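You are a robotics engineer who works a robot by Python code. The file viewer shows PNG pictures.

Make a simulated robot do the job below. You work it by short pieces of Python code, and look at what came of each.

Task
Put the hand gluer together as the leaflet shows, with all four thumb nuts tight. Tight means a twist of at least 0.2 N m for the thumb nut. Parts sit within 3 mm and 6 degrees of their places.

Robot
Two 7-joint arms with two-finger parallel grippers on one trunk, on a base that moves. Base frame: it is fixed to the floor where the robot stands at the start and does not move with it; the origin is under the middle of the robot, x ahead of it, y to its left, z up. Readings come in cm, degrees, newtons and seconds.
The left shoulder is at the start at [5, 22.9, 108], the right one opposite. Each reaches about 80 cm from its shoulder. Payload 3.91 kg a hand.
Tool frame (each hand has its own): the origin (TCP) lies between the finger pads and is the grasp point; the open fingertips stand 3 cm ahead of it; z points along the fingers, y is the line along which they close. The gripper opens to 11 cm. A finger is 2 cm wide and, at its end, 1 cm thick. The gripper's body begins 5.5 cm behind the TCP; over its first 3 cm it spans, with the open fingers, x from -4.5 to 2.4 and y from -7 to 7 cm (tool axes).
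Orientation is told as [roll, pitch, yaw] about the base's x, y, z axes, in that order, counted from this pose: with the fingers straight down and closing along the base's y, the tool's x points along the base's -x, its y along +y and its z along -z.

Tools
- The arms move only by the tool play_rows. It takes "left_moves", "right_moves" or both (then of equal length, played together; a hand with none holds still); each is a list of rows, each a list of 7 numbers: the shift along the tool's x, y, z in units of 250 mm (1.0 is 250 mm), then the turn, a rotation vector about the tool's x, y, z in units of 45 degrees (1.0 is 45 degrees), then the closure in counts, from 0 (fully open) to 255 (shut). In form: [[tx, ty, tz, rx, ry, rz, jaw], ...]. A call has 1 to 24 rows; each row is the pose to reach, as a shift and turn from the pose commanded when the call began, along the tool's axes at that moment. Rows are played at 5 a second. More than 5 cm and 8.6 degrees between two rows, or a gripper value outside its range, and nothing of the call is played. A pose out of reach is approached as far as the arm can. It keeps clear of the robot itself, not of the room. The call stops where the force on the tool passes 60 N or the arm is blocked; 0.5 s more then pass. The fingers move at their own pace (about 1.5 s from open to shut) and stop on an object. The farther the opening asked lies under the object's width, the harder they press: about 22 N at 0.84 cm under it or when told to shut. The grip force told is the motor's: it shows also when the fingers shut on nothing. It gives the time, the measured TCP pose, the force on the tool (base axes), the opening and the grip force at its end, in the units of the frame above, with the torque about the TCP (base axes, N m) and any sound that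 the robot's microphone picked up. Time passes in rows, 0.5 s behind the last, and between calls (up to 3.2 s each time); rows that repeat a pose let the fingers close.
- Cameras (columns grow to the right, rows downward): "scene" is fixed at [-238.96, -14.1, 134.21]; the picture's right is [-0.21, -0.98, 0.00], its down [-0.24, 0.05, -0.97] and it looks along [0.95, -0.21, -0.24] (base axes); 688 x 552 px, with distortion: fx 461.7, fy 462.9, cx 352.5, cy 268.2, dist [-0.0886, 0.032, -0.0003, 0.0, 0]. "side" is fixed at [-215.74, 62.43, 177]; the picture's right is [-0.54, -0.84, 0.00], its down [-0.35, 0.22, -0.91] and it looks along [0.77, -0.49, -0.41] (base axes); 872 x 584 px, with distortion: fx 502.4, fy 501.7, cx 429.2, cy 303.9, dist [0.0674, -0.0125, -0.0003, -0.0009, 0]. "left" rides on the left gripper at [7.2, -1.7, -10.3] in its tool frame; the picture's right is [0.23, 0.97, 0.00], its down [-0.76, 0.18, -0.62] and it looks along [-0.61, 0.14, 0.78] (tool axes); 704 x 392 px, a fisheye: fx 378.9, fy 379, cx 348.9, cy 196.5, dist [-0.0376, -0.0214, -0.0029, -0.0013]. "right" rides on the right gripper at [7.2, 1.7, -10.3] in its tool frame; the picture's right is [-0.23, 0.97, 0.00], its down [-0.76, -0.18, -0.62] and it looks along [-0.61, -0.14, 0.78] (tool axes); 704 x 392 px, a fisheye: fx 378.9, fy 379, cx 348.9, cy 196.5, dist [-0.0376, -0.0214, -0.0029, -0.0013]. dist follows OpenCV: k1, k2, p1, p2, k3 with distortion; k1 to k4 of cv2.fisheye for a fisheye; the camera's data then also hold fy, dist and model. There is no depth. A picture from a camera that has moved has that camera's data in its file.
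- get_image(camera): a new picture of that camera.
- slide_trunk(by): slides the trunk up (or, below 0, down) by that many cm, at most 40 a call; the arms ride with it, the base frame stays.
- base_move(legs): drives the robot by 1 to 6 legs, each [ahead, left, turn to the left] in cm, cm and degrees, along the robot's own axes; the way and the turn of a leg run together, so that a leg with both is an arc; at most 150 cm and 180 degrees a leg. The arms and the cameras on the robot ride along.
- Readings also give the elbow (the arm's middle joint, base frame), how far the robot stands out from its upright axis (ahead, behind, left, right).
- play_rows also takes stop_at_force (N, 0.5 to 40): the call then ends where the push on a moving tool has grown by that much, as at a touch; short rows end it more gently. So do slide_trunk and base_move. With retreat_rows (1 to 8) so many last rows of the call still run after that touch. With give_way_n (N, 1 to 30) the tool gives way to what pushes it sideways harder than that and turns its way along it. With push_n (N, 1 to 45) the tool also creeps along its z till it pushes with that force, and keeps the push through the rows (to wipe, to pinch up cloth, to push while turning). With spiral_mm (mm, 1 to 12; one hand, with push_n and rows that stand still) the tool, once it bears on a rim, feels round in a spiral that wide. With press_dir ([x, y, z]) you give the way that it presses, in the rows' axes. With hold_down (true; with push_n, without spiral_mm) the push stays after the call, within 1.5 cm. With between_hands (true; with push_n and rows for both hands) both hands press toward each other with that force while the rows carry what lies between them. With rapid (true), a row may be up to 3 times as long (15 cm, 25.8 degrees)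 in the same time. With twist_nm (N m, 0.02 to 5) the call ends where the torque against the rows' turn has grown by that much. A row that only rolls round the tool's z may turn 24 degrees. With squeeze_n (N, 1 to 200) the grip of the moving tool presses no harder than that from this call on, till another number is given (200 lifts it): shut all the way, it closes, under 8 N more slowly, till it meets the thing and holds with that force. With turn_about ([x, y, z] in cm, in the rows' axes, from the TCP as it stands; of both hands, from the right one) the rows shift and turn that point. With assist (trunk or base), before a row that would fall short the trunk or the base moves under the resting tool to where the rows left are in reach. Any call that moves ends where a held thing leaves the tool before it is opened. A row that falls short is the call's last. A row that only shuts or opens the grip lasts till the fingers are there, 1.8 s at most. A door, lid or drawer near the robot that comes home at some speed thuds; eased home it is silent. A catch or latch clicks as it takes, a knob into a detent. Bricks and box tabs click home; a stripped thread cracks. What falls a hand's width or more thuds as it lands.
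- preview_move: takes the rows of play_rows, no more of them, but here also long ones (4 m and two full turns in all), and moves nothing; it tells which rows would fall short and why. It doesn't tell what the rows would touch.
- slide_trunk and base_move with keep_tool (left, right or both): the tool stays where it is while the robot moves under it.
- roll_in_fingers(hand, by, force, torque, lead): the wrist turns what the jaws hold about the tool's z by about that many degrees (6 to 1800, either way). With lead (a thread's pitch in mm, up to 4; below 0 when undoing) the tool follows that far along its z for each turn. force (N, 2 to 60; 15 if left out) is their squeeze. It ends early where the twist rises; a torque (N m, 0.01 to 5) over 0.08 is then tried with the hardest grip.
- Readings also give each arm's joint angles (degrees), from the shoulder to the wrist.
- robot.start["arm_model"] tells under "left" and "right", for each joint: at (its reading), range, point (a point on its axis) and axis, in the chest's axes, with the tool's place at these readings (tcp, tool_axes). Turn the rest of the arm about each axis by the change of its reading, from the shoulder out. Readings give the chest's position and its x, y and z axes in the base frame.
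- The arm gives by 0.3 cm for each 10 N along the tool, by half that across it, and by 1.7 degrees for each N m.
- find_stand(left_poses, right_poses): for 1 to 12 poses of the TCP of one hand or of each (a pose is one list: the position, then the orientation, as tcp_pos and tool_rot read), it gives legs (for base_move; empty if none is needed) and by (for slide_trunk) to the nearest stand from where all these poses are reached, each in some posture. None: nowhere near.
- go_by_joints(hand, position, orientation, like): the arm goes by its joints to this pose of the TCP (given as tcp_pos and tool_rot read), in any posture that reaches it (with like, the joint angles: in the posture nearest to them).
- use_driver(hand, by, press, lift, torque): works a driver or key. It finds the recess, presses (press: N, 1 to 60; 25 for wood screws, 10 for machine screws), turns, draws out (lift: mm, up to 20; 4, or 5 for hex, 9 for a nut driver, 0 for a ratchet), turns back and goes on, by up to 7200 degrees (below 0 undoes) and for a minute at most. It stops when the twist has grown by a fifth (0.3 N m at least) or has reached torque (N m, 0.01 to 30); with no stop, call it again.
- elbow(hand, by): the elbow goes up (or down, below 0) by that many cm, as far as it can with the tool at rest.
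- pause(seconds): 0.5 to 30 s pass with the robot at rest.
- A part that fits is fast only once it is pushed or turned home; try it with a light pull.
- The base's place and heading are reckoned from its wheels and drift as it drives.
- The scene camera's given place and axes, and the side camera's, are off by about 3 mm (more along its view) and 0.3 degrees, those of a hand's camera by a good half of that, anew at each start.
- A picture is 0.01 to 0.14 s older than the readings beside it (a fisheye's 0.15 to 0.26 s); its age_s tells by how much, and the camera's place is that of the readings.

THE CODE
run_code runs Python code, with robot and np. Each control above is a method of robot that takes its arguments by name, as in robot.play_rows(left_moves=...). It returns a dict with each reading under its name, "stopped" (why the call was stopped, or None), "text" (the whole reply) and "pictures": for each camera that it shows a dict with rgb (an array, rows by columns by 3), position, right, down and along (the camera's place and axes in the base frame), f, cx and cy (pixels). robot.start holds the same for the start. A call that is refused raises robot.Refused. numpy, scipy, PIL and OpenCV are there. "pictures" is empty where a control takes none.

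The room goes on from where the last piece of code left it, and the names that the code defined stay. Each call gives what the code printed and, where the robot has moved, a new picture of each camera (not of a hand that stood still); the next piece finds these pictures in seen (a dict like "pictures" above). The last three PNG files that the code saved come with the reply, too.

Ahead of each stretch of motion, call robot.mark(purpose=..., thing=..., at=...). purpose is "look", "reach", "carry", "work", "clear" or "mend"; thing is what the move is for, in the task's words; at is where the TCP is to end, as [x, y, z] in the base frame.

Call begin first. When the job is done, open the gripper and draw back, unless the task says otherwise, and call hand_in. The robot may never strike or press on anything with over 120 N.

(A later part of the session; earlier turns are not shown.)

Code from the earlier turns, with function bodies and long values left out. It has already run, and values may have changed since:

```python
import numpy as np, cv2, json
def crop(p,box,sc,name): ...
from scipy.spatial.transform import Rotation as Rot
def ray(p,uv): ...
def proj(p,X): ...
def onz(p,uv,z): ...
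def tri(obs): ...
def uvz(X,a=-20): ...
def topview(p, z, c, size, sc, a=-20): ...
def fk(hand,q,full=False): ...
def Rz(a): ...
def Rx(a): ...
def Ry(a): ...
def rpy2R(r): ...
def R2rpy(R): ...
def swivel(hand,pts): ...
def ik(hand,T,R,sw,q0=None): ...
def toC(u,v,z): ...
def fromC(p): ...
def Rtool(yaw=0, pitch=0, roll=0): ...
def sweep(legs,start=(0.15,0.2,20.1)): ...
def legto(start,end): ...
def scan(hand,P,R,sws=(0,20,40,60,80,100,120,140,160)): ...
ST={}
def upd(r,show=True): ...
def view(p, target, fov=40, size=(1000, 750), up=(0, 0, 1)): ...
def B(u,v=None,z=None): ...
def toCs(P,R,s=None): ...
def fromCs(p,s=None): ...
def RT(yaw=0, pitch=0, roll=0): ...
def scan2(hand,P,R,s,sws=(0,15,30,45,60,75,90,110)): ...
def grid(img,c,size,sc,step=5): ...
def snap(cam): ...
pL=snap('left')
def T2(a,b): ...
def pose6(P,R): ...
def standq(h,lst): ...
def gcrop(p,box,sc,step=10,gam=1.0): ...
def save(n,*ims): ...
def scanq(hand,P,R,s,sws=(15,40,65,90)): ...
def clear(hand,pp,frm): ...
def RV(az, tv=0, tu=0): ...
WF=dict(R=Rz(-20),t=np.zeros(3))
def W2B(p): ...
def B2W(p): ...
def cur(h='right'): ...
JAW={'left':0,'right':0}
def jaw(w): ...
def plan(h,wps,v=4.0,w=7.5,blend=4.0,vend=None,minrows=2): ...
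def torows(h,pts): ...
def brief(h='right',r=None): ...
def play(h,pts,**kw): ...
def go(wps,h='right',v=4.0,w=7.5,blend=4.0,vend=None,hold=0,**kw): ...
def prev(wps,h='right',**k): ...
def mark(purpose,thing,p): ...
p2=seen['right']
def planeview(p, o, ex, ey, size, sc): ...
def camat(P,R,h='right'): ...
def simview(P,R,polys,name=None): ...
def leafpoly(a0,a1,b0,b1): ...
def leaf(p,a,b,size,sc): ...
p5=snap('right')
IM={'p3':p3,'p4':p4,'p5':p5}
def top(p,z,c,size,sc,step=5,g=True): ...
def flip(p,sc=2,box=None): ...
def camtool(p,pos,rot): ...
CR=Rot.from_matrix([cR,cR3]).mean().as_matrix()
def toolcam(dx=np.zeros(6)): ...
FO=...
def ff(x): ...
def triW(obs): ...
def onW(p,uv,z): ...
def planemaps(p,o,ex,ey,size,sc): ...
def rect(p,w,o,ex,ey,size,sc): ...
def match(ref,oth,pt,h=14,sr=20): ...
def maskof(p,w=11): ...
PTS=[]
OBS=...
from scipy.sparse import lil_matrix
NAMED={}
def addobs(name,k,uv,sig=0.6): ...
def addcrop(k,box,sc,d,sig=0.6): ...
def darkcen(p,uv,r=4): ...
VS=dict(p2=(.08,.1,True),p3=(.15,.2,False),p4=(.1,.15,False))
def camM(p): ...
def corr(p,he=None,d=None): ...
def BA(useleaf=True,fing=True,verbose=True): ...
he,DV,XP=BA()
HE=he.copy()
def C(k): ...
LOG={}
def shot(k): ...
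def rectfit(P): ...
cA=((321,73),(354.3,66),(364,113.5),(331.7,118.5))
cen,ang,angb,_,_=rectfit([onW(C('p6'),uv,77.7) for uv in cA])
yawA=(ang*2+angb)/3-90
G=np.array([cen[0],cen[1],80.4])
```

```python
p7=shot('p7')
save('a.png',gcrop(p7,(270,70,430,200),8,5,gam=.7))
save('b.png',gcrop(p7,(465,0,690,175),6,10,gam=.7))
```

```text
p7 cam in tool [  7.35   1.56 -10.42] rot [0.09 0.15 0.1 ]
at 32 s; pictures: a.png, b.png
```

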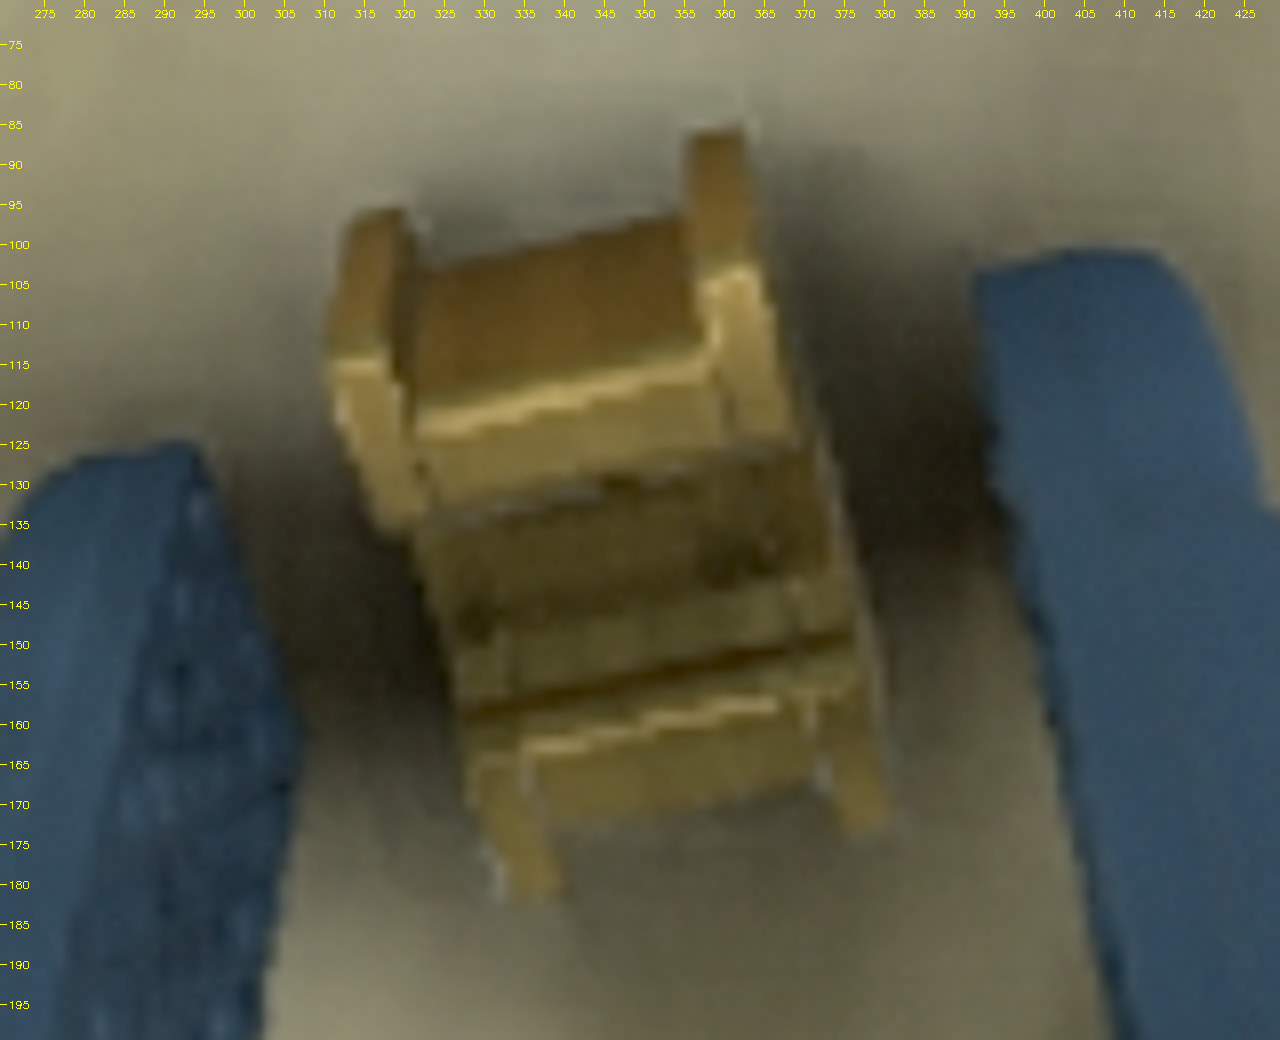

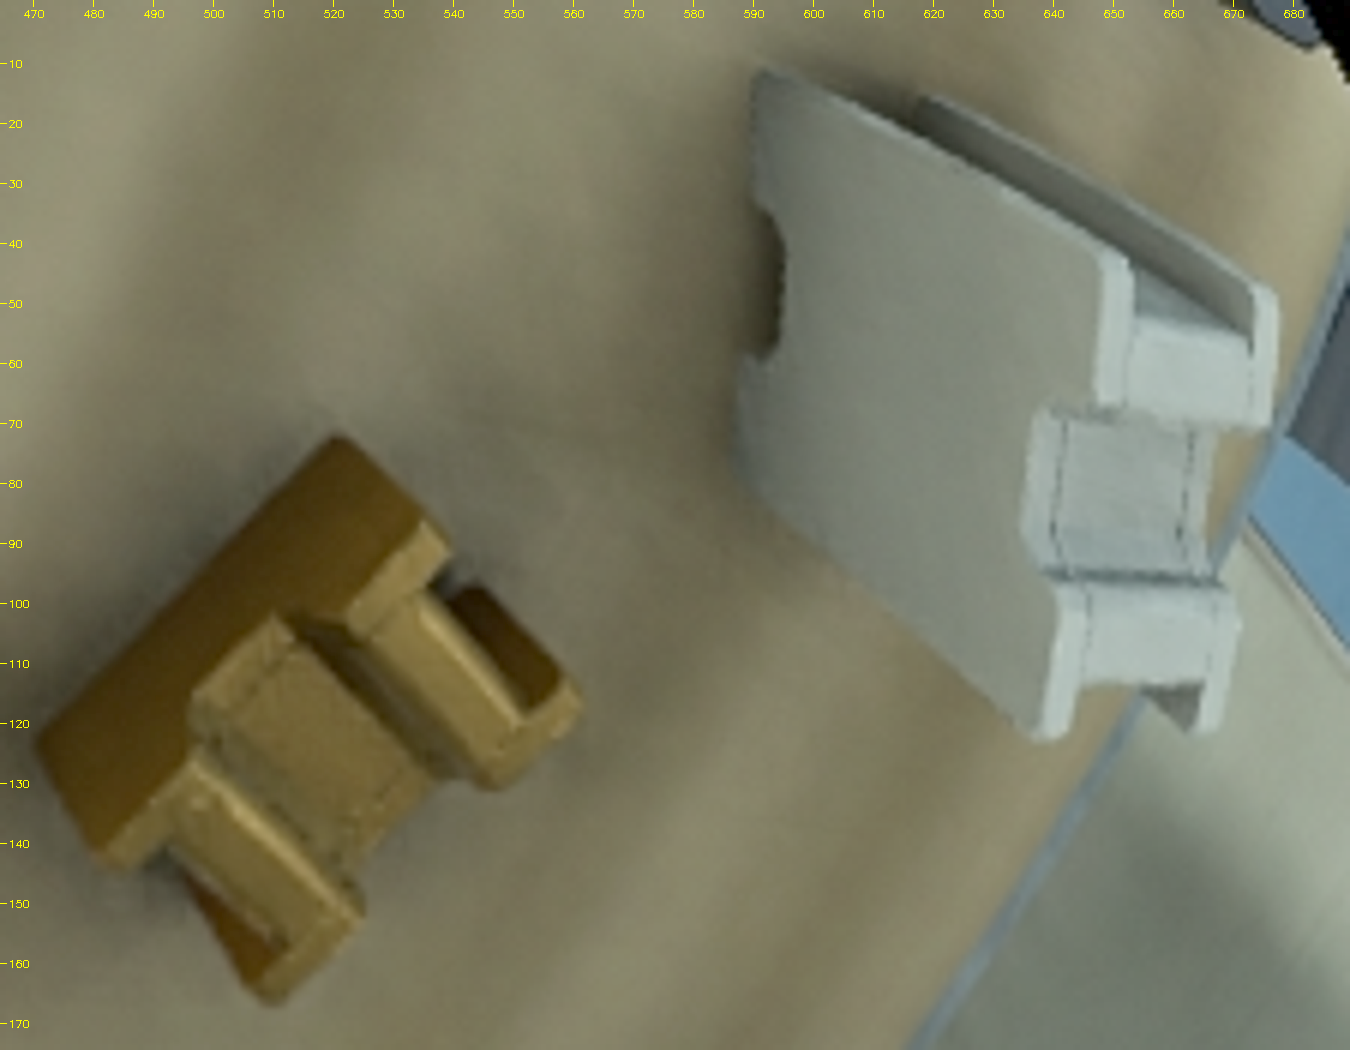

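```python
addcrop('p7',(270,70),8,dict(AtNL=(326,364),AtNR=(760,266),AtFR=(893,822),AtFL=(507,905),AbNL=(345,217),AbNR=(746,128)))
for n,uv in dict(AtNL=(321,73),AtNR=(354.3,66),AtFR=(364,113.5),AtFL=(331.7,118.5),AbNL=(322.3,64),AbNR=(352.8,58.5),BbFL=(422.3,85.7)).items(): addobs(n,'p6',uv)
addcrop('p7',(465,0),6,dict(BbNL=(337,432),BtNL=(425,518),BtNR=(585,710),BbFL=(33,742),gNL=(1102,252),gNR=(1279,292),gFR=(1217,732),gFL=(1035,742),gbNL=(752,72),gbNR=(935,95)),.8)
FO+=[(-1,3.79,1,(294.1,124.5)),(-1,3.79,-1,(308,161.4)),(1,3.79,1,(391,103.5))]
HE,DV,XP=BA()
for n,(x,s) in XP.items():
    if n[0] in 'ABg' or n in('tLF','scFL'): print(n,x,s)
print(rectfit([XP[n][0] for n in('AtNL','AtNR','AtFR','AtFL')]))
tc=toolcam(HE)
def ontool(uv,z): return onz(toolcam(HE),uv,z)
for z in(1.6,1.8,2.0):
    print(z,rectfit([ontool(NAMED[n]['p7'][0],z) for n in('AtNL','AtNR','AtFR','AtFL')]))
```

```text
he [0.1, 0.1, -0.056, -0.082, 0.014, 0.155] +- [0.06 0.04 0.1  0.11 0.11 0.1 ] fing [-0.02  0.95  2.97  0.    0.1 ] rms 0.3269513871885268
  p2 [-0.29 -0.44  0.02 -0.02  0.02 -0.08]
  p3 [-0.12 -0.19  0.14  0.   -0.11 -0.06]
  p4 [-0.04 -0.05  0.04 -0.05 -0.01  0.01]
  p5 [ 0.02  0.08  0.02  0.14 -0.01 -0.04]
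  p6 [ 0.01 -0.08  0.02 -0.07  0.04  0.  ]
  p7 [-0.    0.04 -0.07  0.01 -0.03  0.01]
scFL [47.64 63.67 77.15] [0.08 0.12 0.28]
tLF [51.57 67.96 90.87] [0.08 0.13 0.2 ]
gNL [31.47 73.66 80.7 ] [0.11 0.08 0.17]
gNR [29.81 72.75 80.79] [0.11 0.08 0.17]
gFR [28.36 75.54 80.84] [0.13 0.09 0.17]
gFL [30.01 76.5  80.76] [0.12 0.1  0.18]
gbNL [31.51 73.72 76.73] [0.11 0.08 0.21]
gbNR [29.99 72.82 76.9 ] [0.12 0.08 0.2 ]
BbNL [33.24 77.81 76.74] [0.1  0.11 0.25]
BtNL [33.07 77.88 77.98] [0.11 0.11 0.23]
BtNR [31.33 78.41 78.21] [0.13 0.12 0.23]
AtNL [40.57 81.91 78.45] [0.06 0.18 0.38]
AtNR [38.98 80.76 78.64] [0.05 0.19 0.43]
AtFR [37.13 83.69 77.92] [0.05 0.19 0.3 ]
AtFL [38.89 84.56 78.31] [0.05 0.18 0.28]
AbNL [40.63 81.77 77.17] [0.06 0.2  0.49]
AbNR [38.93 80.91 76.66] [0.05 0.24 0.62]
BbFL [34.08 80.89 76.59] [0.11 0.17 0.36]
(array([38.89, 82.73, 78.33]), np.float64(122.3), np.float64(120.9), np.float64(3.3), np.float64(1.95))
1.6 (array([0.28, 0.08, 1.6 ]), np.float64(179.5), np.float64(-1.1), np.float64(3.07), np.float64(1.97))
1.8 (array([0.16, 0.05, 1.8 ]), np.float64(179.5), np.float64(-1.1), np.float64(3.12), np.float64(2.0))
2.0 (array([0.05, 0.03, 2.  ]), np.float64(179.5), np.float64(-1.1), np.float64(3.17), np.float64(2.03))
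at 32 s; pictures: none, as the robot has not moved
```

```python
ZB=76.8
p,R=cur();G=p+R@[0.15,0.04,0]+[0,0,0.2]
mark('reach','bearing',G)
def grip(P,R,w,h='right',**kw):
    # small last shift, then close
    j=jaw(w);j0=JAW[h]
    return play(h,[(np.array(P,float),R,j0),(np.array(P,float),R,j),(np.array(P,float),R,j)],**kw)
grip(G,RT(32.4),1.1)
pg=shot('p8')
H=np.array([51.6,70.0,95.0]);mark('carry','bearing',(51.6,70.0,86))
wp=[(G+[0,0,7],RT(30)),((46,74,96),RT(8)),(H,RT(-0.8))]
go(wp,v=3.5,vend=2,hold=1)
p9=shot('p9')
save('a.png',gcrop(pg,(270,70,430,200),6,5,gam=.7),gcrop(p9,(270,0,430,200),4,10,gam=.7))
```

```text
t 32.7 stop None | p [38.88 82.92 80.16] rpy [ 0.  -0.2 32.6] F [-0.5 -0.8  0.2] M [-0.03  0.02  0.  ] w 1.95 g 18.8
   q [31.7, 42.5, -49.4, 75.3, 53.0, -75.4, 11.5] elbow [ 57.9  60.9 107.7] chest z 127.35
   >> right_mean force: [-0.39, -0.01, 0.31]
   >> right joints allow a turn about the tool's z of: [220.0, -190.0]
p8 cam in tool [  7.24   1.62 -10.41] rot [0.02 0.12 0.16]
t 35.6 stop None | p [51.5  69.91 94.98] rpy [-0.2  0.1 -0.8] F [ 1.5 -0.2 -1. ] M [ 0.   -0.01  0.02] w 1.95 g 18.7
   q [4.2, 93.4, -35.0, 123.0, 75.1, -62.8, 57.9] elbow [ 72.4  54.  128.3] chest z 127.35
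   >> right joints allow a turn about the tool's z of: [110.0, -230.0]
p9 cam in tool [  7.26   1.82 -10.35] rot [ 0.08 -0.06  0.05]
at 36 s; pictures: scene, right, side, a.png
```

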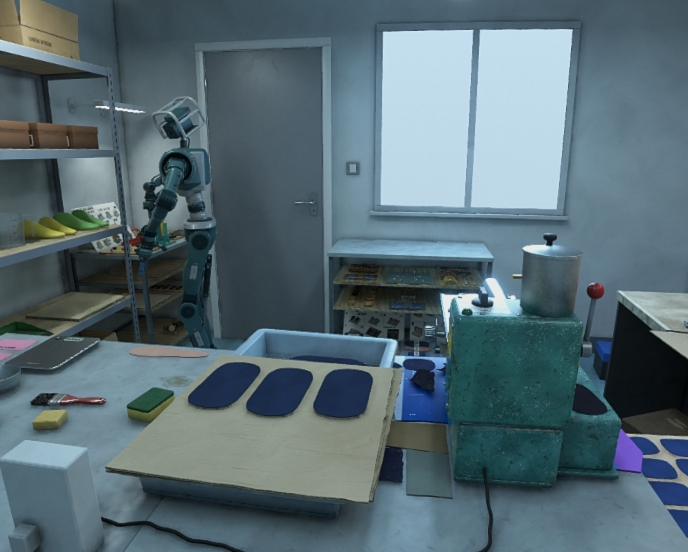

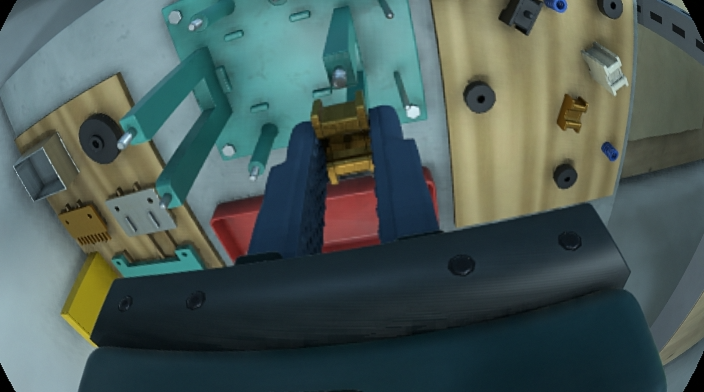

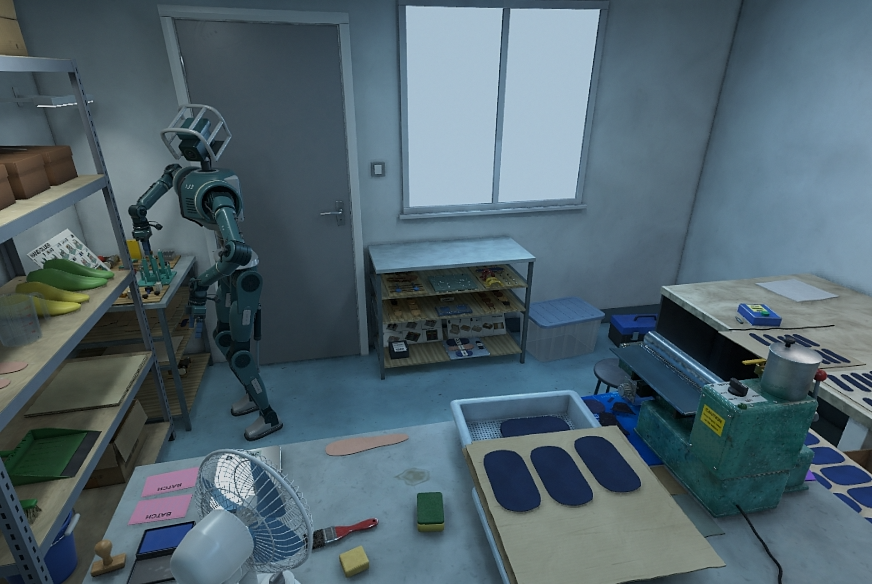

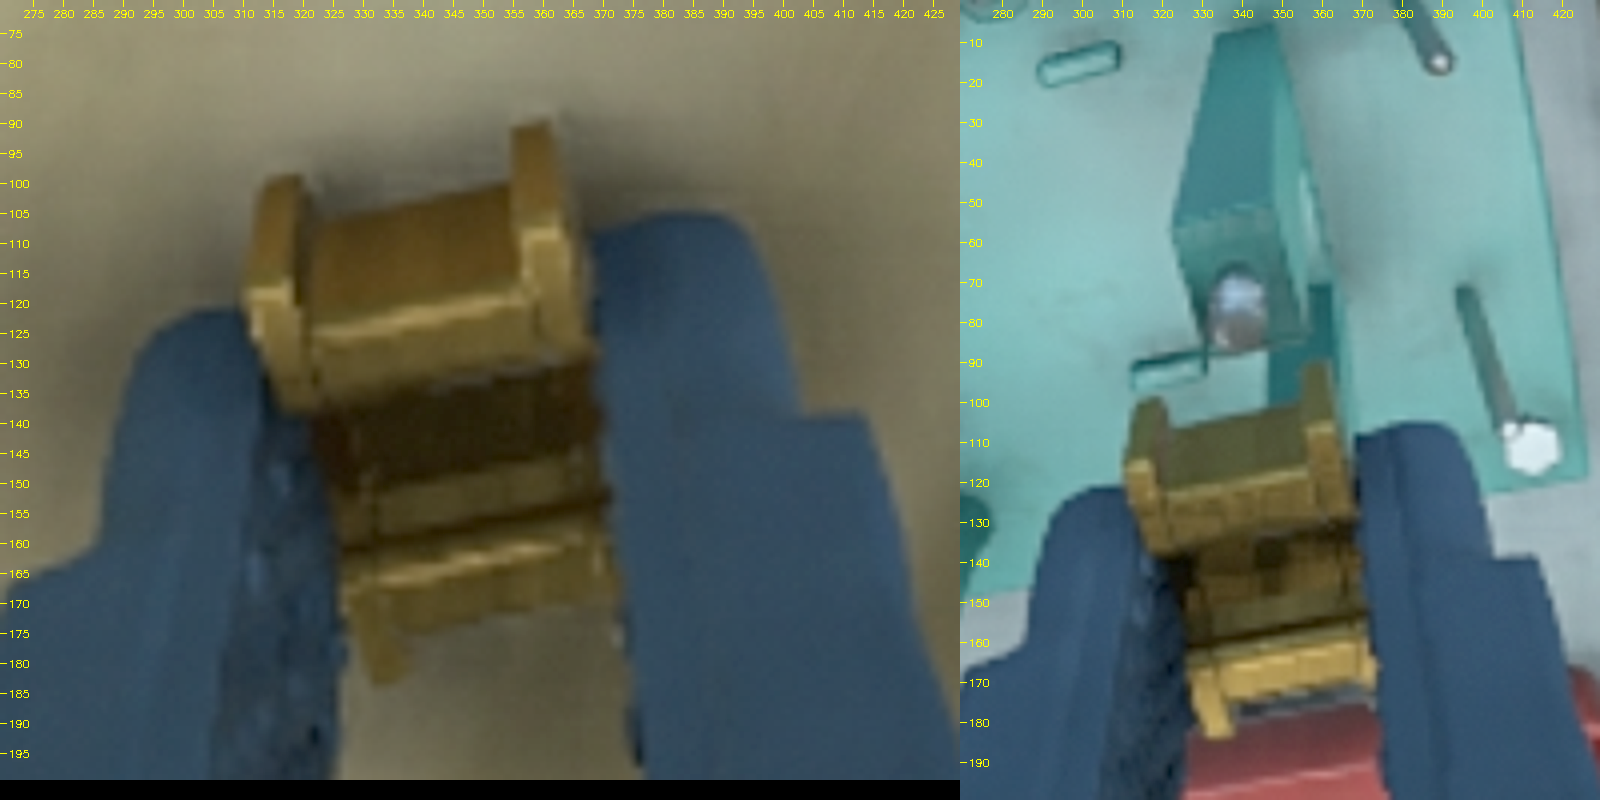

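```python
save('a.png',gcrop(p9,(105,0,305,220),6,10,gam=.8))
save('b.png',gcrop(p9,(300,0,430,130),10,5,gam=.8))
```

```text
at 36 s; pictures: a.png, b.png
```

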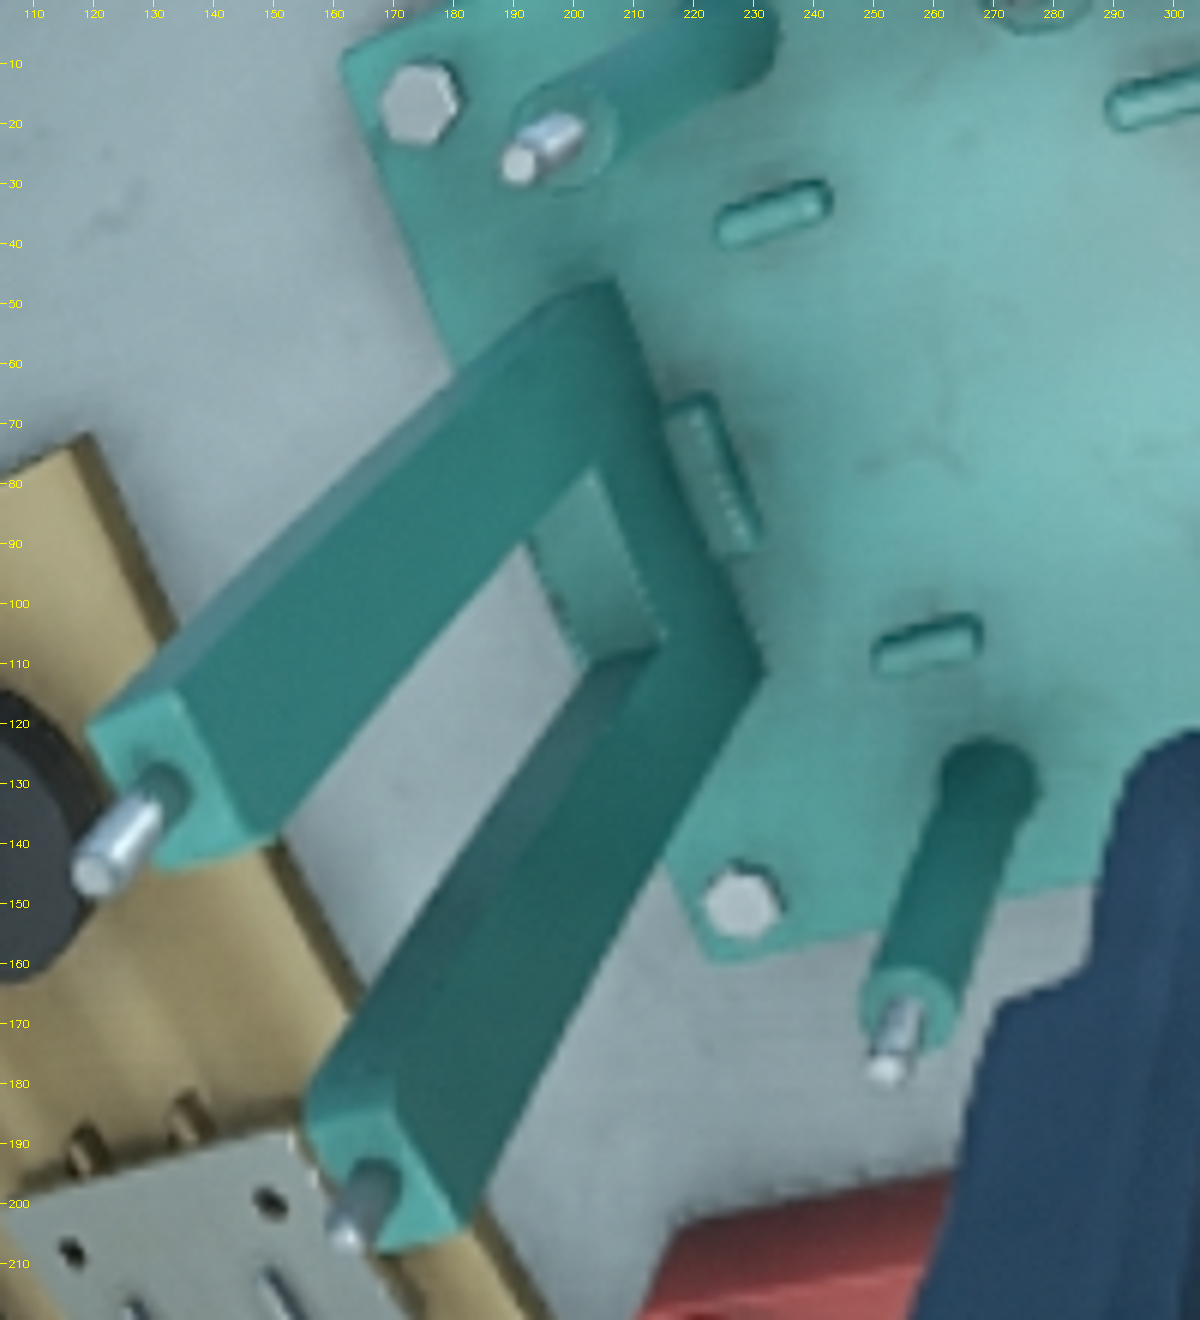

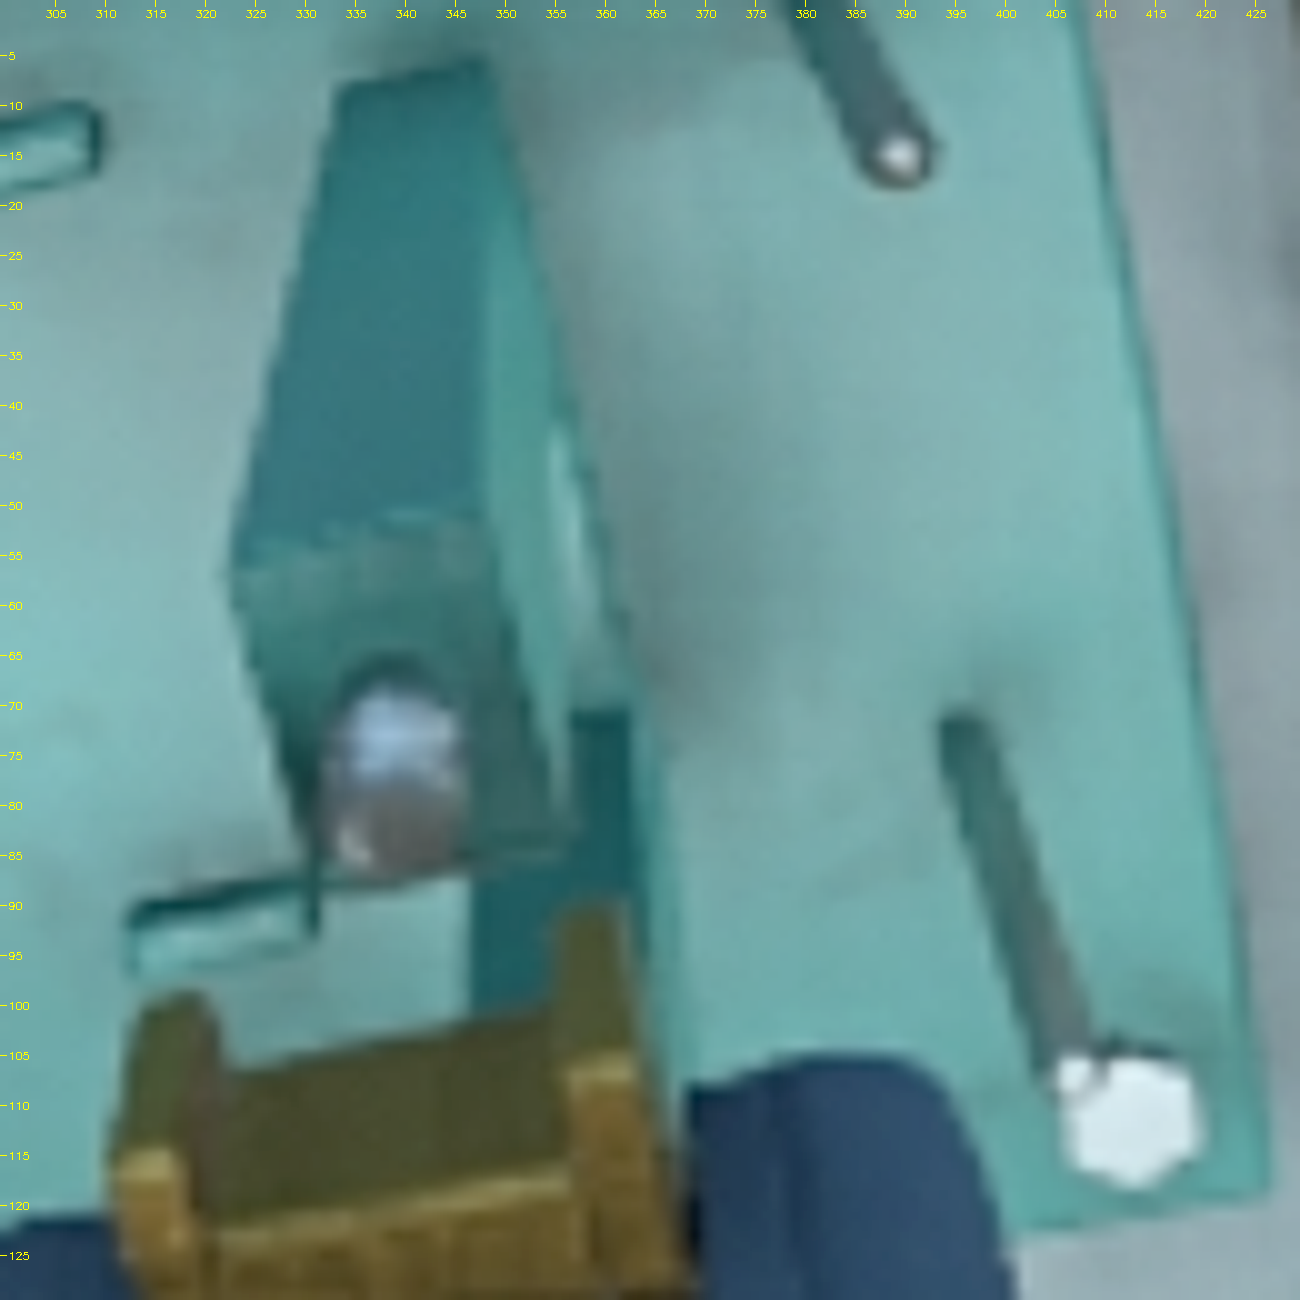

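```python
GP=dict(u=57.4,v=70.0,z=77.2,yaw=-0.8,a=5.8,t=0.58,yi=1.35,yo=3.15,H=12.7,sill=2.6,hF=13.9,hB=13.4,sx=2.7,sy=5.75,sL=6.5,sR=7.0,rx=-8.85,ry=3.1,rh=6.6,px0=-10.6,px1=7.9,py=7.8,cx0=-9.6,cx1=6.9,cy=6.6,ch=0.3)
def glocal(g):
    d={};ym=(g['yi']+g['yo'])/2
    for S_,sx in(('L',-1),('R',1)):
        for F,sy in(('F',-1),('B',1)):
            d['t'+S_+F]=(sx*g['a'],sy*ym,g['h'+F]);d['s'+S_+F]=(sx*g['sx'],sy*g['sy'],g['s'+S_])
            d['sc'+F+S_]=(g['cx0'] if sx<0 else g['cx1'],sy*g['cy'],g['ch']);d['pl'+F+S_]=(g['px0'] if sx<0 else g['px1'],sy*g['py'],0)
            for io,x in(('i',sx*(g['a']-g['t'])),('o',sx*(g['a']+g['t']))):
                d[S_+F+io+'f']=(x,-g['yo'] if sy<0 else g['yi'],g['H']);d[S_+F+io+'b']=(x,-g['yi'] if sy<0 else g['yo'],g['H'])
                d['sill'+S_+io+F]=(x,sy*g['yi'],g['sill']);d['foot'+S_+io+F]=(x,sy*g['yo'],0)
    for F,sy in(('F',-1),('B',1)):
        d['rod'+F]=(g['rx'],sy*g['ry'],g['rh']);d['rod'+F+'b']=(g['rx'],sy*g['ry'],0)
    return d
def G2W(x,g=None):
    g=g or GP;return np.array(x,float)@Rz(g['yaw']).T+[g['u'],g['v'],g['z']]
def W2G(x,g=None):
    g=g or GP;return (np.array(x,float)-[g['u'],g['v'],g['z']])@Rz(g['yaw'])
for n in('LFb1','LFt1','LFt2'): NAMED.pop(n)
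addcrop('p9',(105,0),6,dict(scFR=(418,104),scBR=(742,904),plFR=(340,62),plBR=(712,965),sRF=(519,165),sRB=(884,1070),tRF=(94,875),tRB=(345,1237),RFof=(85,730),RFif=(178,690),RFib=(268,838),RFob=(168,873),RBof=(303,1120),RBif=(392,1108),RBib=(468,1230),RBob=(378,1255),sillRiF=(594,467),sillRiB=(662,640),sillRoB=(588,672),footRiF=(612,275),footRiB=(767,672)))
addcrop('p9',(300,0),10,dict(LFif=(228,570),LFof=(487,520),LFob=(568,848),LFib=(308,895),footLiF=(337,88),footLoF=(490,58),tLF=(398,825),rodF=(897,153),rodBb=(965,735),scBL=(1130,1122),plBL=(1275,1190)))
addcrop('p5',(215,0),6,dict(LFif=(1053,681),LFof=(1166,662),footLiF=(972,310),footLoF=(1046,292),LBif=(1122,1055),LBof=(1222,1040),LBib=(1137,1177),LBob=(1243,1155),RBof=(143,1228),RBif=(226,1217),RBib=(276,1316),RFif=(72,885),RFib=(141,1000),sillRiF=(298,645),sillRiB=(345,790),footRiF=(293,458),footRiB=(408,790)))
addcrop('p2',(200,10),5,dict(scBL=(790,481),plFL=(641,177),tRF=(199,935),rodB=(753,613)),.7)
for n,uv in(('n2',(611,7)),('n3',(481,98)),('n4',(567,176))):
    c_=darkcen(p9,uv);print(n,c_);addobs(n,'p9',c_,.5)
ZPRI={'gbNL':(76.8,.1),'gbNR':(76.8,.1),'BbNL':(76.8,.1),'AbNL':(76.8,.1),'AbNR':(76.8,.1),'BbFL':(76.8,.1)}
from scipy.optimize._numdiff import approx_derivative,group_columns
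def BA(verbose=True,show=()):
    gk=list(GP);gn=list(glocal(GP));ng=len(gk)
    X0=[W2B(x) for x in PTS];names=[None]*len(PTS);obs=[(i,k,uv,.5) for i,k,uv in OBS]
    for n,d in NAMED.items():
        if n in gn: obs+=[(-1-gn.index(n),k,uv,sg) for k,(uv,sg) in d.items()];continue
        if len(d)<2: continue
        X0.append(tri([(IM[k],uv) for k,(uv,_) in d.items()])[0]);names.append(n);obs+=[(len(X0)-1,k,uv,sg) for k,(uv,sg) in d.items()]
    ks=sorted({o[1] for o in obs});nv=len(ks);n1=11+ng;n0=n1+6*nv
    by={k:[o for o in obs if o[1]==k] for k in ks}
    by={k:(np.array([o[0] for o in v]),np.array([o[2] for o in v]),np.array([o[3] for o in v])) for k,v in by.items()}
    sg=np.array([[3,3,a,b,b,3] if own else [a,a,a,b,b,b] for a,b,own in(VS.get(k,(.06,.09,False)) for k in ks)])
    g0=np.array([GP[k] for k in gk]);zi=[(names.index(n),*v) for n,v in ZPRI.items() if n in names]
    def f(x):
        he=x[:6];fx=x[6:11];g=dict(zip(gk,x[11:n1]));D=x[n1:n0].reshape(nv,6);X=x[n0:].reshape(-1,3)
        XA=np.vstack([X,(G2W(list(glocal(g).values()),g)@WF['R'].T+WF['t'])[::-1]])
        r=[he/.17,(fx-[0,1,3,0,0])/[.04,.1,.1,.02,.2],(x[11:n1]-g0)/3,(D/sg).ravel()]
        tc=toolcam(he);r.append(np.concatenate([proj(tc,[fx[0]+sx*fx[1],fx[3]+s*(w/2+fx[4]),fx[2]])-np.array(uv) for s,w,sx,uv in FO]))
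        r.append([(X[i,2]-z)/s for i,z,s in zi])
        for j,k in enumerate(ks):
            i,uv,s=by[k];e=((proj(corr(IM[k],he,D[j]),XA[i])-uv)/s[:,None]).ravel()
            r.append(np.sign(e)*np.sqrt(2*2.25*(np.sqrt(1+e**2/2.25)-1)))
        return np.concatenate(r)
    x0=np.r_[HE,0,1,3,0,0,g0,np.zeros(6*nv),np.ravel(X0)];m=len(f(x0));Sp=lil_matrix((m,len(x0)),dtype=int)
    r0=n0+2*len(FO);Sp[:n0,:n0]=np.eye(n0,dtype=int);Sp[n0:r0,:11]=1
    for i,_,_ in zi: Sp[r0,n0+3*i+2]=1;r0+=1
    rs=r0
    for j,k in enumerate(ks):
        for i in by[k][0]:
            Sp[r0:r0+2,:6]=1;Sp[r0:r0+2,n1+6*j:n1+6*j+6]=1
            if i>=0: Sp[r0:r0+2,n0+3*i:n0+3*i+3]=1
            else: Sp[r0:r0+2,11:n1]=1
            r0+=2
    grp=group_columns(Sp);x=x0.copy()
    for it in range(15):
        J=approx_derivative(f,x,abs_step=1e-4,method='2-point',sparsity=(Sp,grp)).toarray();r=f(x)
        H=J.T@J;dx=np.linalg.solve(H+1e-6*np.eye(len(x)),-J.T@r);x+=dx
        if np.abs(dx).max()<2e-3: break
    sd_=np.sqrt(np.diag(np.linalg.inv(H)));r=f(x);D=x[n1:n0].reshape(nv,6);GP.update(dict(zip(gk,map(float,x[11:n1]))))
    if verbose:
        print('he',x[:6],'+-',sd_[:6],'fing',x[6:11]);print({k:round(v,2) for k,v in GP.items()},'sd',sd_[11:15])
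        r0=rs
        for j,k in enumerate(ks):
            e=r[r0:r0+2*len(by[k][0])].reshape(-1,2);r0+=e.size
            bad=[(gn[-1-i] if i<0 else names[i],np.round(q,1).tolist()) for i,q in zip(by[k][0],e) if np.abs(q).max()>2]
            print(' ',k,D[j],'rms %.2f'%np.sqrt(np.mean(e**2)),bad)
    out={n:(B2W(x[n0+3*i:n0+3*i+3]),sd_[n0+3*i:n0+3*i+3]) for i,n in enumerate(names) if n}
    for n in show: print(n,*out[n])
    return x[:6],dict(zip(ks,D)),out
HE,DV,XP=BA(show=('n1','n2','n4','gNL','gbNL','AtNL','AtFL','BtNL'))
```

```text
n2 [612.73   5.29]
n3 [480.73  98.85]
n4 [566.87 178.91]
he [ 0.07  0.08  0.01 -0.14  0.05  0.21] +- [0.06 0.04 0.08 0.08 0.09 0.08] fing [-0.03  0.95  2.96  0.    0.08]
{'u': 57.37, 'v': 70.26, 'z': 76.56, 'yaw': -1.33, 'a': 5.85, 't': 0.59, 'yi': 1.49, 'yo': 3.18, 'H': 12.61, 'sill': 2.83, 'hF': 14.15, 'hB': 13.58, 'sx': 2.72, 'sy': 5.85, 'sL': 6.63, 'sR': 7.14, 'rx': -8.88, 'ry': 3.16, 'rh': 6.58, 'px0': -10.86, 'px1': 8.15, 'py': 7.78, 'cx0': -9.68, 'cx1': 7.03, 'cy': 6.65, 'ch': 0.37} sd [0.06 0.09 0.18 0.12]
  p2 [-0.58 -0.34 -0.03 -0.06  0.01 -0.27] rms 0.33 []
  p3 [-0.17 -0.21  0.14 -0.   -0.1  -0.07] rms 0.46 [(None, [3.8, -1.1]), (None, [5.0, -1.0])]
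  p4 [-0.08 -0.04  0.04 -0.05  0.02  0.03] rms 0.14 []
  p5 [-0.05  0.13 -0.01  0.21 -0.03 -0.01] rms 0.87 [('RFib', [-2.2, 2.3]), ('sillRiF', [-1.4, -3.3]), ('sillRiB', [2.0, 1.7])]
  p6 [-0.01 -0.06  0.03 -0.05  0.05  0.04] rms 0.25 []
  p7 [-0.05  0.07 -0.05  0.03  0.    0.01] rms 0.33 []
  p9 [ 0.17 -0.09  0.   -0.05  0.   -0.11] rms 0.99 [('RFib', [-2.9, 1.7]), ('RBif', [-0.6, -2.1]), ('sillRiF', [-1.2, -2.8]), ('sillRiB', [1.9, 2.6])]
n1 [31.56 64.52 78.39] [0.11 0.12 0.2 ]
n2 [28.38 68.95 78.37] [0.11 0.13 0.19]
n4 [33.16 86.7  78.35] [0.06 0.12 0.14]
gNL [31.44 73.74 80.71] [0.1  0.08 0.12]
gbNL [31.49 73.8  76.79] [0.08 0.08 0.09]
AtNL [40.5  81.99 78.37] [0.06 0.17 0.34]
AtFL [38.82 84.63 78.27] [0.05 0.17 0.24]
BtNL [33.04 77.93 78.03] [0.1  0.1  0.19]
at 36 s; pictures: none, as the robot has not moved
```

```python
GP['ys']=1.2
_gl0=glocal
def glocal(g):
    d=_gl0(g)
    for S_,sx in(('L',-1),('R',1)):
        for F,sy in(('F',-1),('B',1)):
            for io in 'io':
                x,y,z=d['sill'+S_+io+F];d['sill'+S_+io+F]=(x,sy*g['ys'],z)
    return d
for k in('p5','p6','p7','p9'): VS[k]=(.1,.12,False)
VS['p3']=(.2,.2,False);VS['p4']=(.12,.15,False)
HE,DV,XP=BA(show=('n1','n2','n4','gNL','gbNL','AtNL','AtFL','BtNL'))
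def toolpose(k):
    # tool pose (room frame) that goes with picture k, after the adjustment
    p=C(k);tc=toolcam(HE);Rb=camM(p)@camM(tc).T;return B2W(p['position']-Rb@tc['position']),WF['R'].T@Rb
pt,Rt=toolpose('p9');print('tool by picture',pt,R2rpy(Rz(-90)@Rt),'reading',cur()[0])
print('slot top in tool',Rt.T@(G2W([-GP['a'],0,GP['H']])-pt),'sill',Rt.T@(G2W([-GP['a'],0,GP['sill']])-pt))
cs=[(270+X/6-.5,70+Y/6-.5) for X,Y in((243,290),(563,224),(655,640),(378,688))]
for z in(1.85,2.0,2.15):
    P4=[ontool(uv,z) for uv in cs];print(z,np.round(P4[0],2),np.round(P4[1],2),np.round(P4[3],2))
print('bottom',[ontool((300+X/10-.5,Y/10-.5),3.33) for X,Y in((135,1003),(215,990),(548,915),(625,898),(228,1075),(550,1008))])
```

```text
he [ 0.09  0.08  0.   -0.12  0.05  0.16] +- [0.06 0.04 0.08 0.09 0.1  0.09] fing [-0.02  0.95  2.98 -0.    0.09]
{'u': 57.38, 'v': 70.24, 'z': 76.62, 'yaw': -1.3, 'a': 5.83, 't': 0.58, 'yi': 1.52, 'yo': 3.17, 'H': 12.59, 'sill': 2.94, 'hF': 14.15, 'hB': 13.55, 'sx': 2.72, 'sy': 5.83, 'sL': 6.63, 'sR': 7.13, 'rx': -8.86, 'ry': 3.15, 'rh': 6.57, 'px0': -10.83, 'px1': 8.14, 'py': 7.76, 'cx0': -9.66, 'cx1': 7.02, 'cy': 6.63, 'ch': 0.37, 'ys': 1.29} sd [0.08 0.1  0.2  0.14]
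  p2 [-0.5  -0.35 -0.02 -0.03  0.01 -0.22] rms 0.32 []
  p3 [-0.16 -0.23  0.16  0.01 -0.08 -0.04] rms 0.46 [(None, [3.8, -1.1]), (None, [5.1, -1.0])]
  p4 [-0.1  -0.04  0.06 -0.03  0.02  0.03] rms 0.14 []
  p5 [-0.03  0.16 -0.03  0.21 -0.05 -0.03] rms 0.71 [('RFib', [-2.4, 1.8])]
  p6 [-0.02 -0.05  0.03 -0.04  0.04  0.03] rms 0.24 []
  p7 [-0.05  0.08 -0.07  0.02 -0.    0.01] rms 0.32 []
  p9 [ 0.21 -0.1  -0.01 -0.01  0.03 -0.11] rms 0.80 [('RFib', [-3.1, 1.2])]
n1 [31.6  64.51 78.4 ] [0.12 0.13 0.21]
n2 [28.43 68.92 78.39] [0.13 0.14 0.2 ]
n4 [33.17 86.68 78.34] [0.07 0.14 0.16]
gNL [31.46 73.73 80.7 ] [0.11 0.09 0.12]
gbNL [31.52 73.78 76.79] [0.09 0.09 0.09]
AtNL [40.51 81.99 78.35] [0.07 0.17 0.35]
AtFL [38.82 84.63 78.24] [0.06 0.18 0.25]
BtNL [33.06 77.92 78.03] [0.11 0.11 0.19]
tool by picture [51.57 69.85 94.89] [-0.26  0.06 -0.96] reading [51.5  69.91 94.98]
slot top in tool [-0.53  0.05  5.68] sill [-0.54  0.1  15.33]
1.85 [ 1.58 -1.02  1.85] [1.57 0.96 1.85] [-1.52 -0.97  1.85]
2.0 [ 1.51 -1.05  2.  ] [1.5  0.95 2.  ] [-1.63 -1.01  2.  ]
2.15 [ 1.44 -1.08  2.15] [1.43 0.94 2.15] [-1.74 -1.04  2.15]
bottom [array([ 1.65, -1.  ,  3.33]), array([ 1.62, -0.68,  3.33]), array([1.63, 0.67, 3.33]), array([1.64, 0.97, 3.33]), array([ 1.25, -0.73,  3.33]), array([1.23, 0.58, 3.33])]
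at 36 s; pictures: none, as the robot has not moved
```

```python
def relmap(k):
    # maps a wanted true tool pose to the matching reading, using picture k (taken at the present pose)
    pt,Rt=toolpose(k);pr,Rr=cur()
    return lambda P,R:(pr+(np.array(P,float)-pt),R@Rt.T@Rr)
def RG(yaw=0,tv=0,tu=0): return Rz(GP['yaw'])@RV(yaw,tv,tu)
m=relmap('p9');R=RG(0);held=np.array([0.03,-0.02,3.33])
def at(xg,yg,zg,R,held): return G2W([xg,yg,zg])-R@held
a=GP['a']
w1=m(at(-a,0,14.4,R,held),R);w2=m(at(-a,0,5.6,R,held),R);print(w1[0],w2[0])
mark('carry','bearing',w2[0])
r=go([w1,w2],v=0.5,blend=0.3,stop_at_force=7)
p10=shot('p10')
```

```text
[51.46 70.46 94.43] [51.46 70.46 85.63]
t 40.2 stop None | p [51.5  70.57 85.76] rpy [ 0.4  0.  -1.2] F [0.2 1.9 0.2] M [0.07 0.01 0.04] w 1.95 g 19.0
   q [1.7, 78.0, -38.7, 111.1, 62.7, -61.4, 55.2] elbow [ 71.9  53.8 119.4] chest z 127.35
   >> right joints allow a turn about the tool's z of: [180.0, -230.0]
p10 cam in tool [  7.32   1.63 -10.35] rot [0.19 0.04 0.06]
at 40 s; pictures: scene, right, side
```

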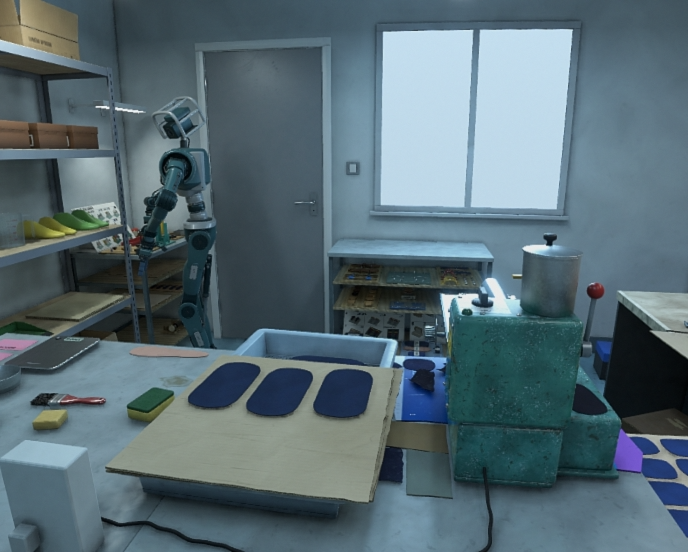

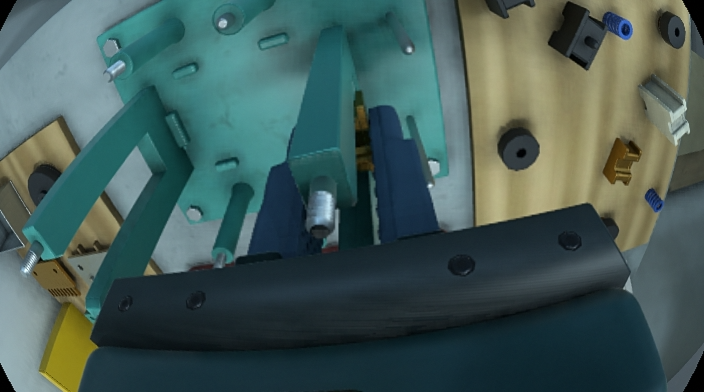

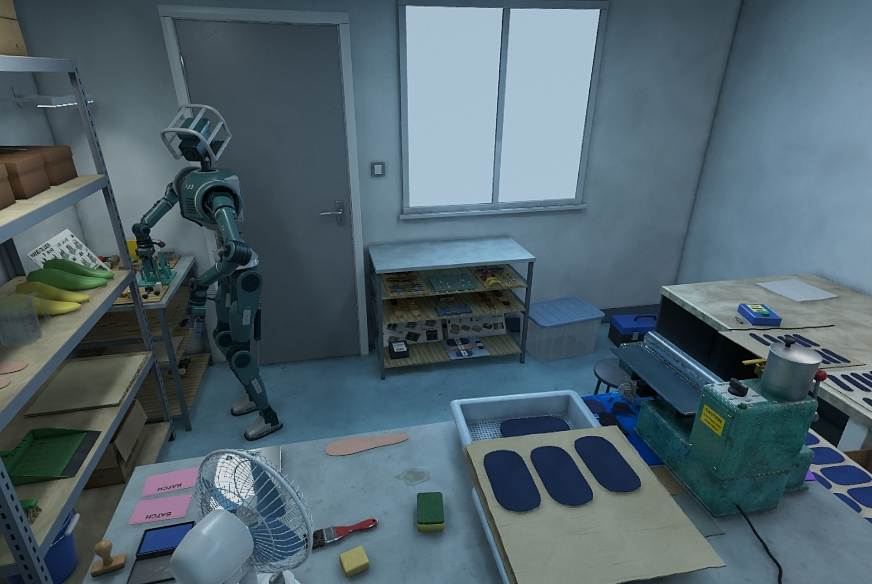

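```python
def overlay(k,box,sc,names=None,extra=(),gam=.8,step=10,p=None):
    p=p or C(k);im=gcrop(p,box,sc,step,gam)
    d={n:G2W(x) for n,x in glocal(GP).items()} if names is None else names
    for n,x in d.items():
        uv=proj(p,W2B(x));X,Y=(uv-box[:2]+.5)*sc
        if 0<X<im.shape[1] and 0<Y<im.shape[0]:
            cv2.circle(im,(int(X),int(Y)),2,(255,0,0),-1);cv2.putText(im,n,(int(X)+4,int(Y)-3),0,.33,(255,255,0),1)
    return im
save('a.png',overlay('p10',(10,0,270,330),4.5))
save('b.png',overlay('p10',(260,0,460,250),5.5))
```

```text
at 40 s; pictures: a.png, b.png
```

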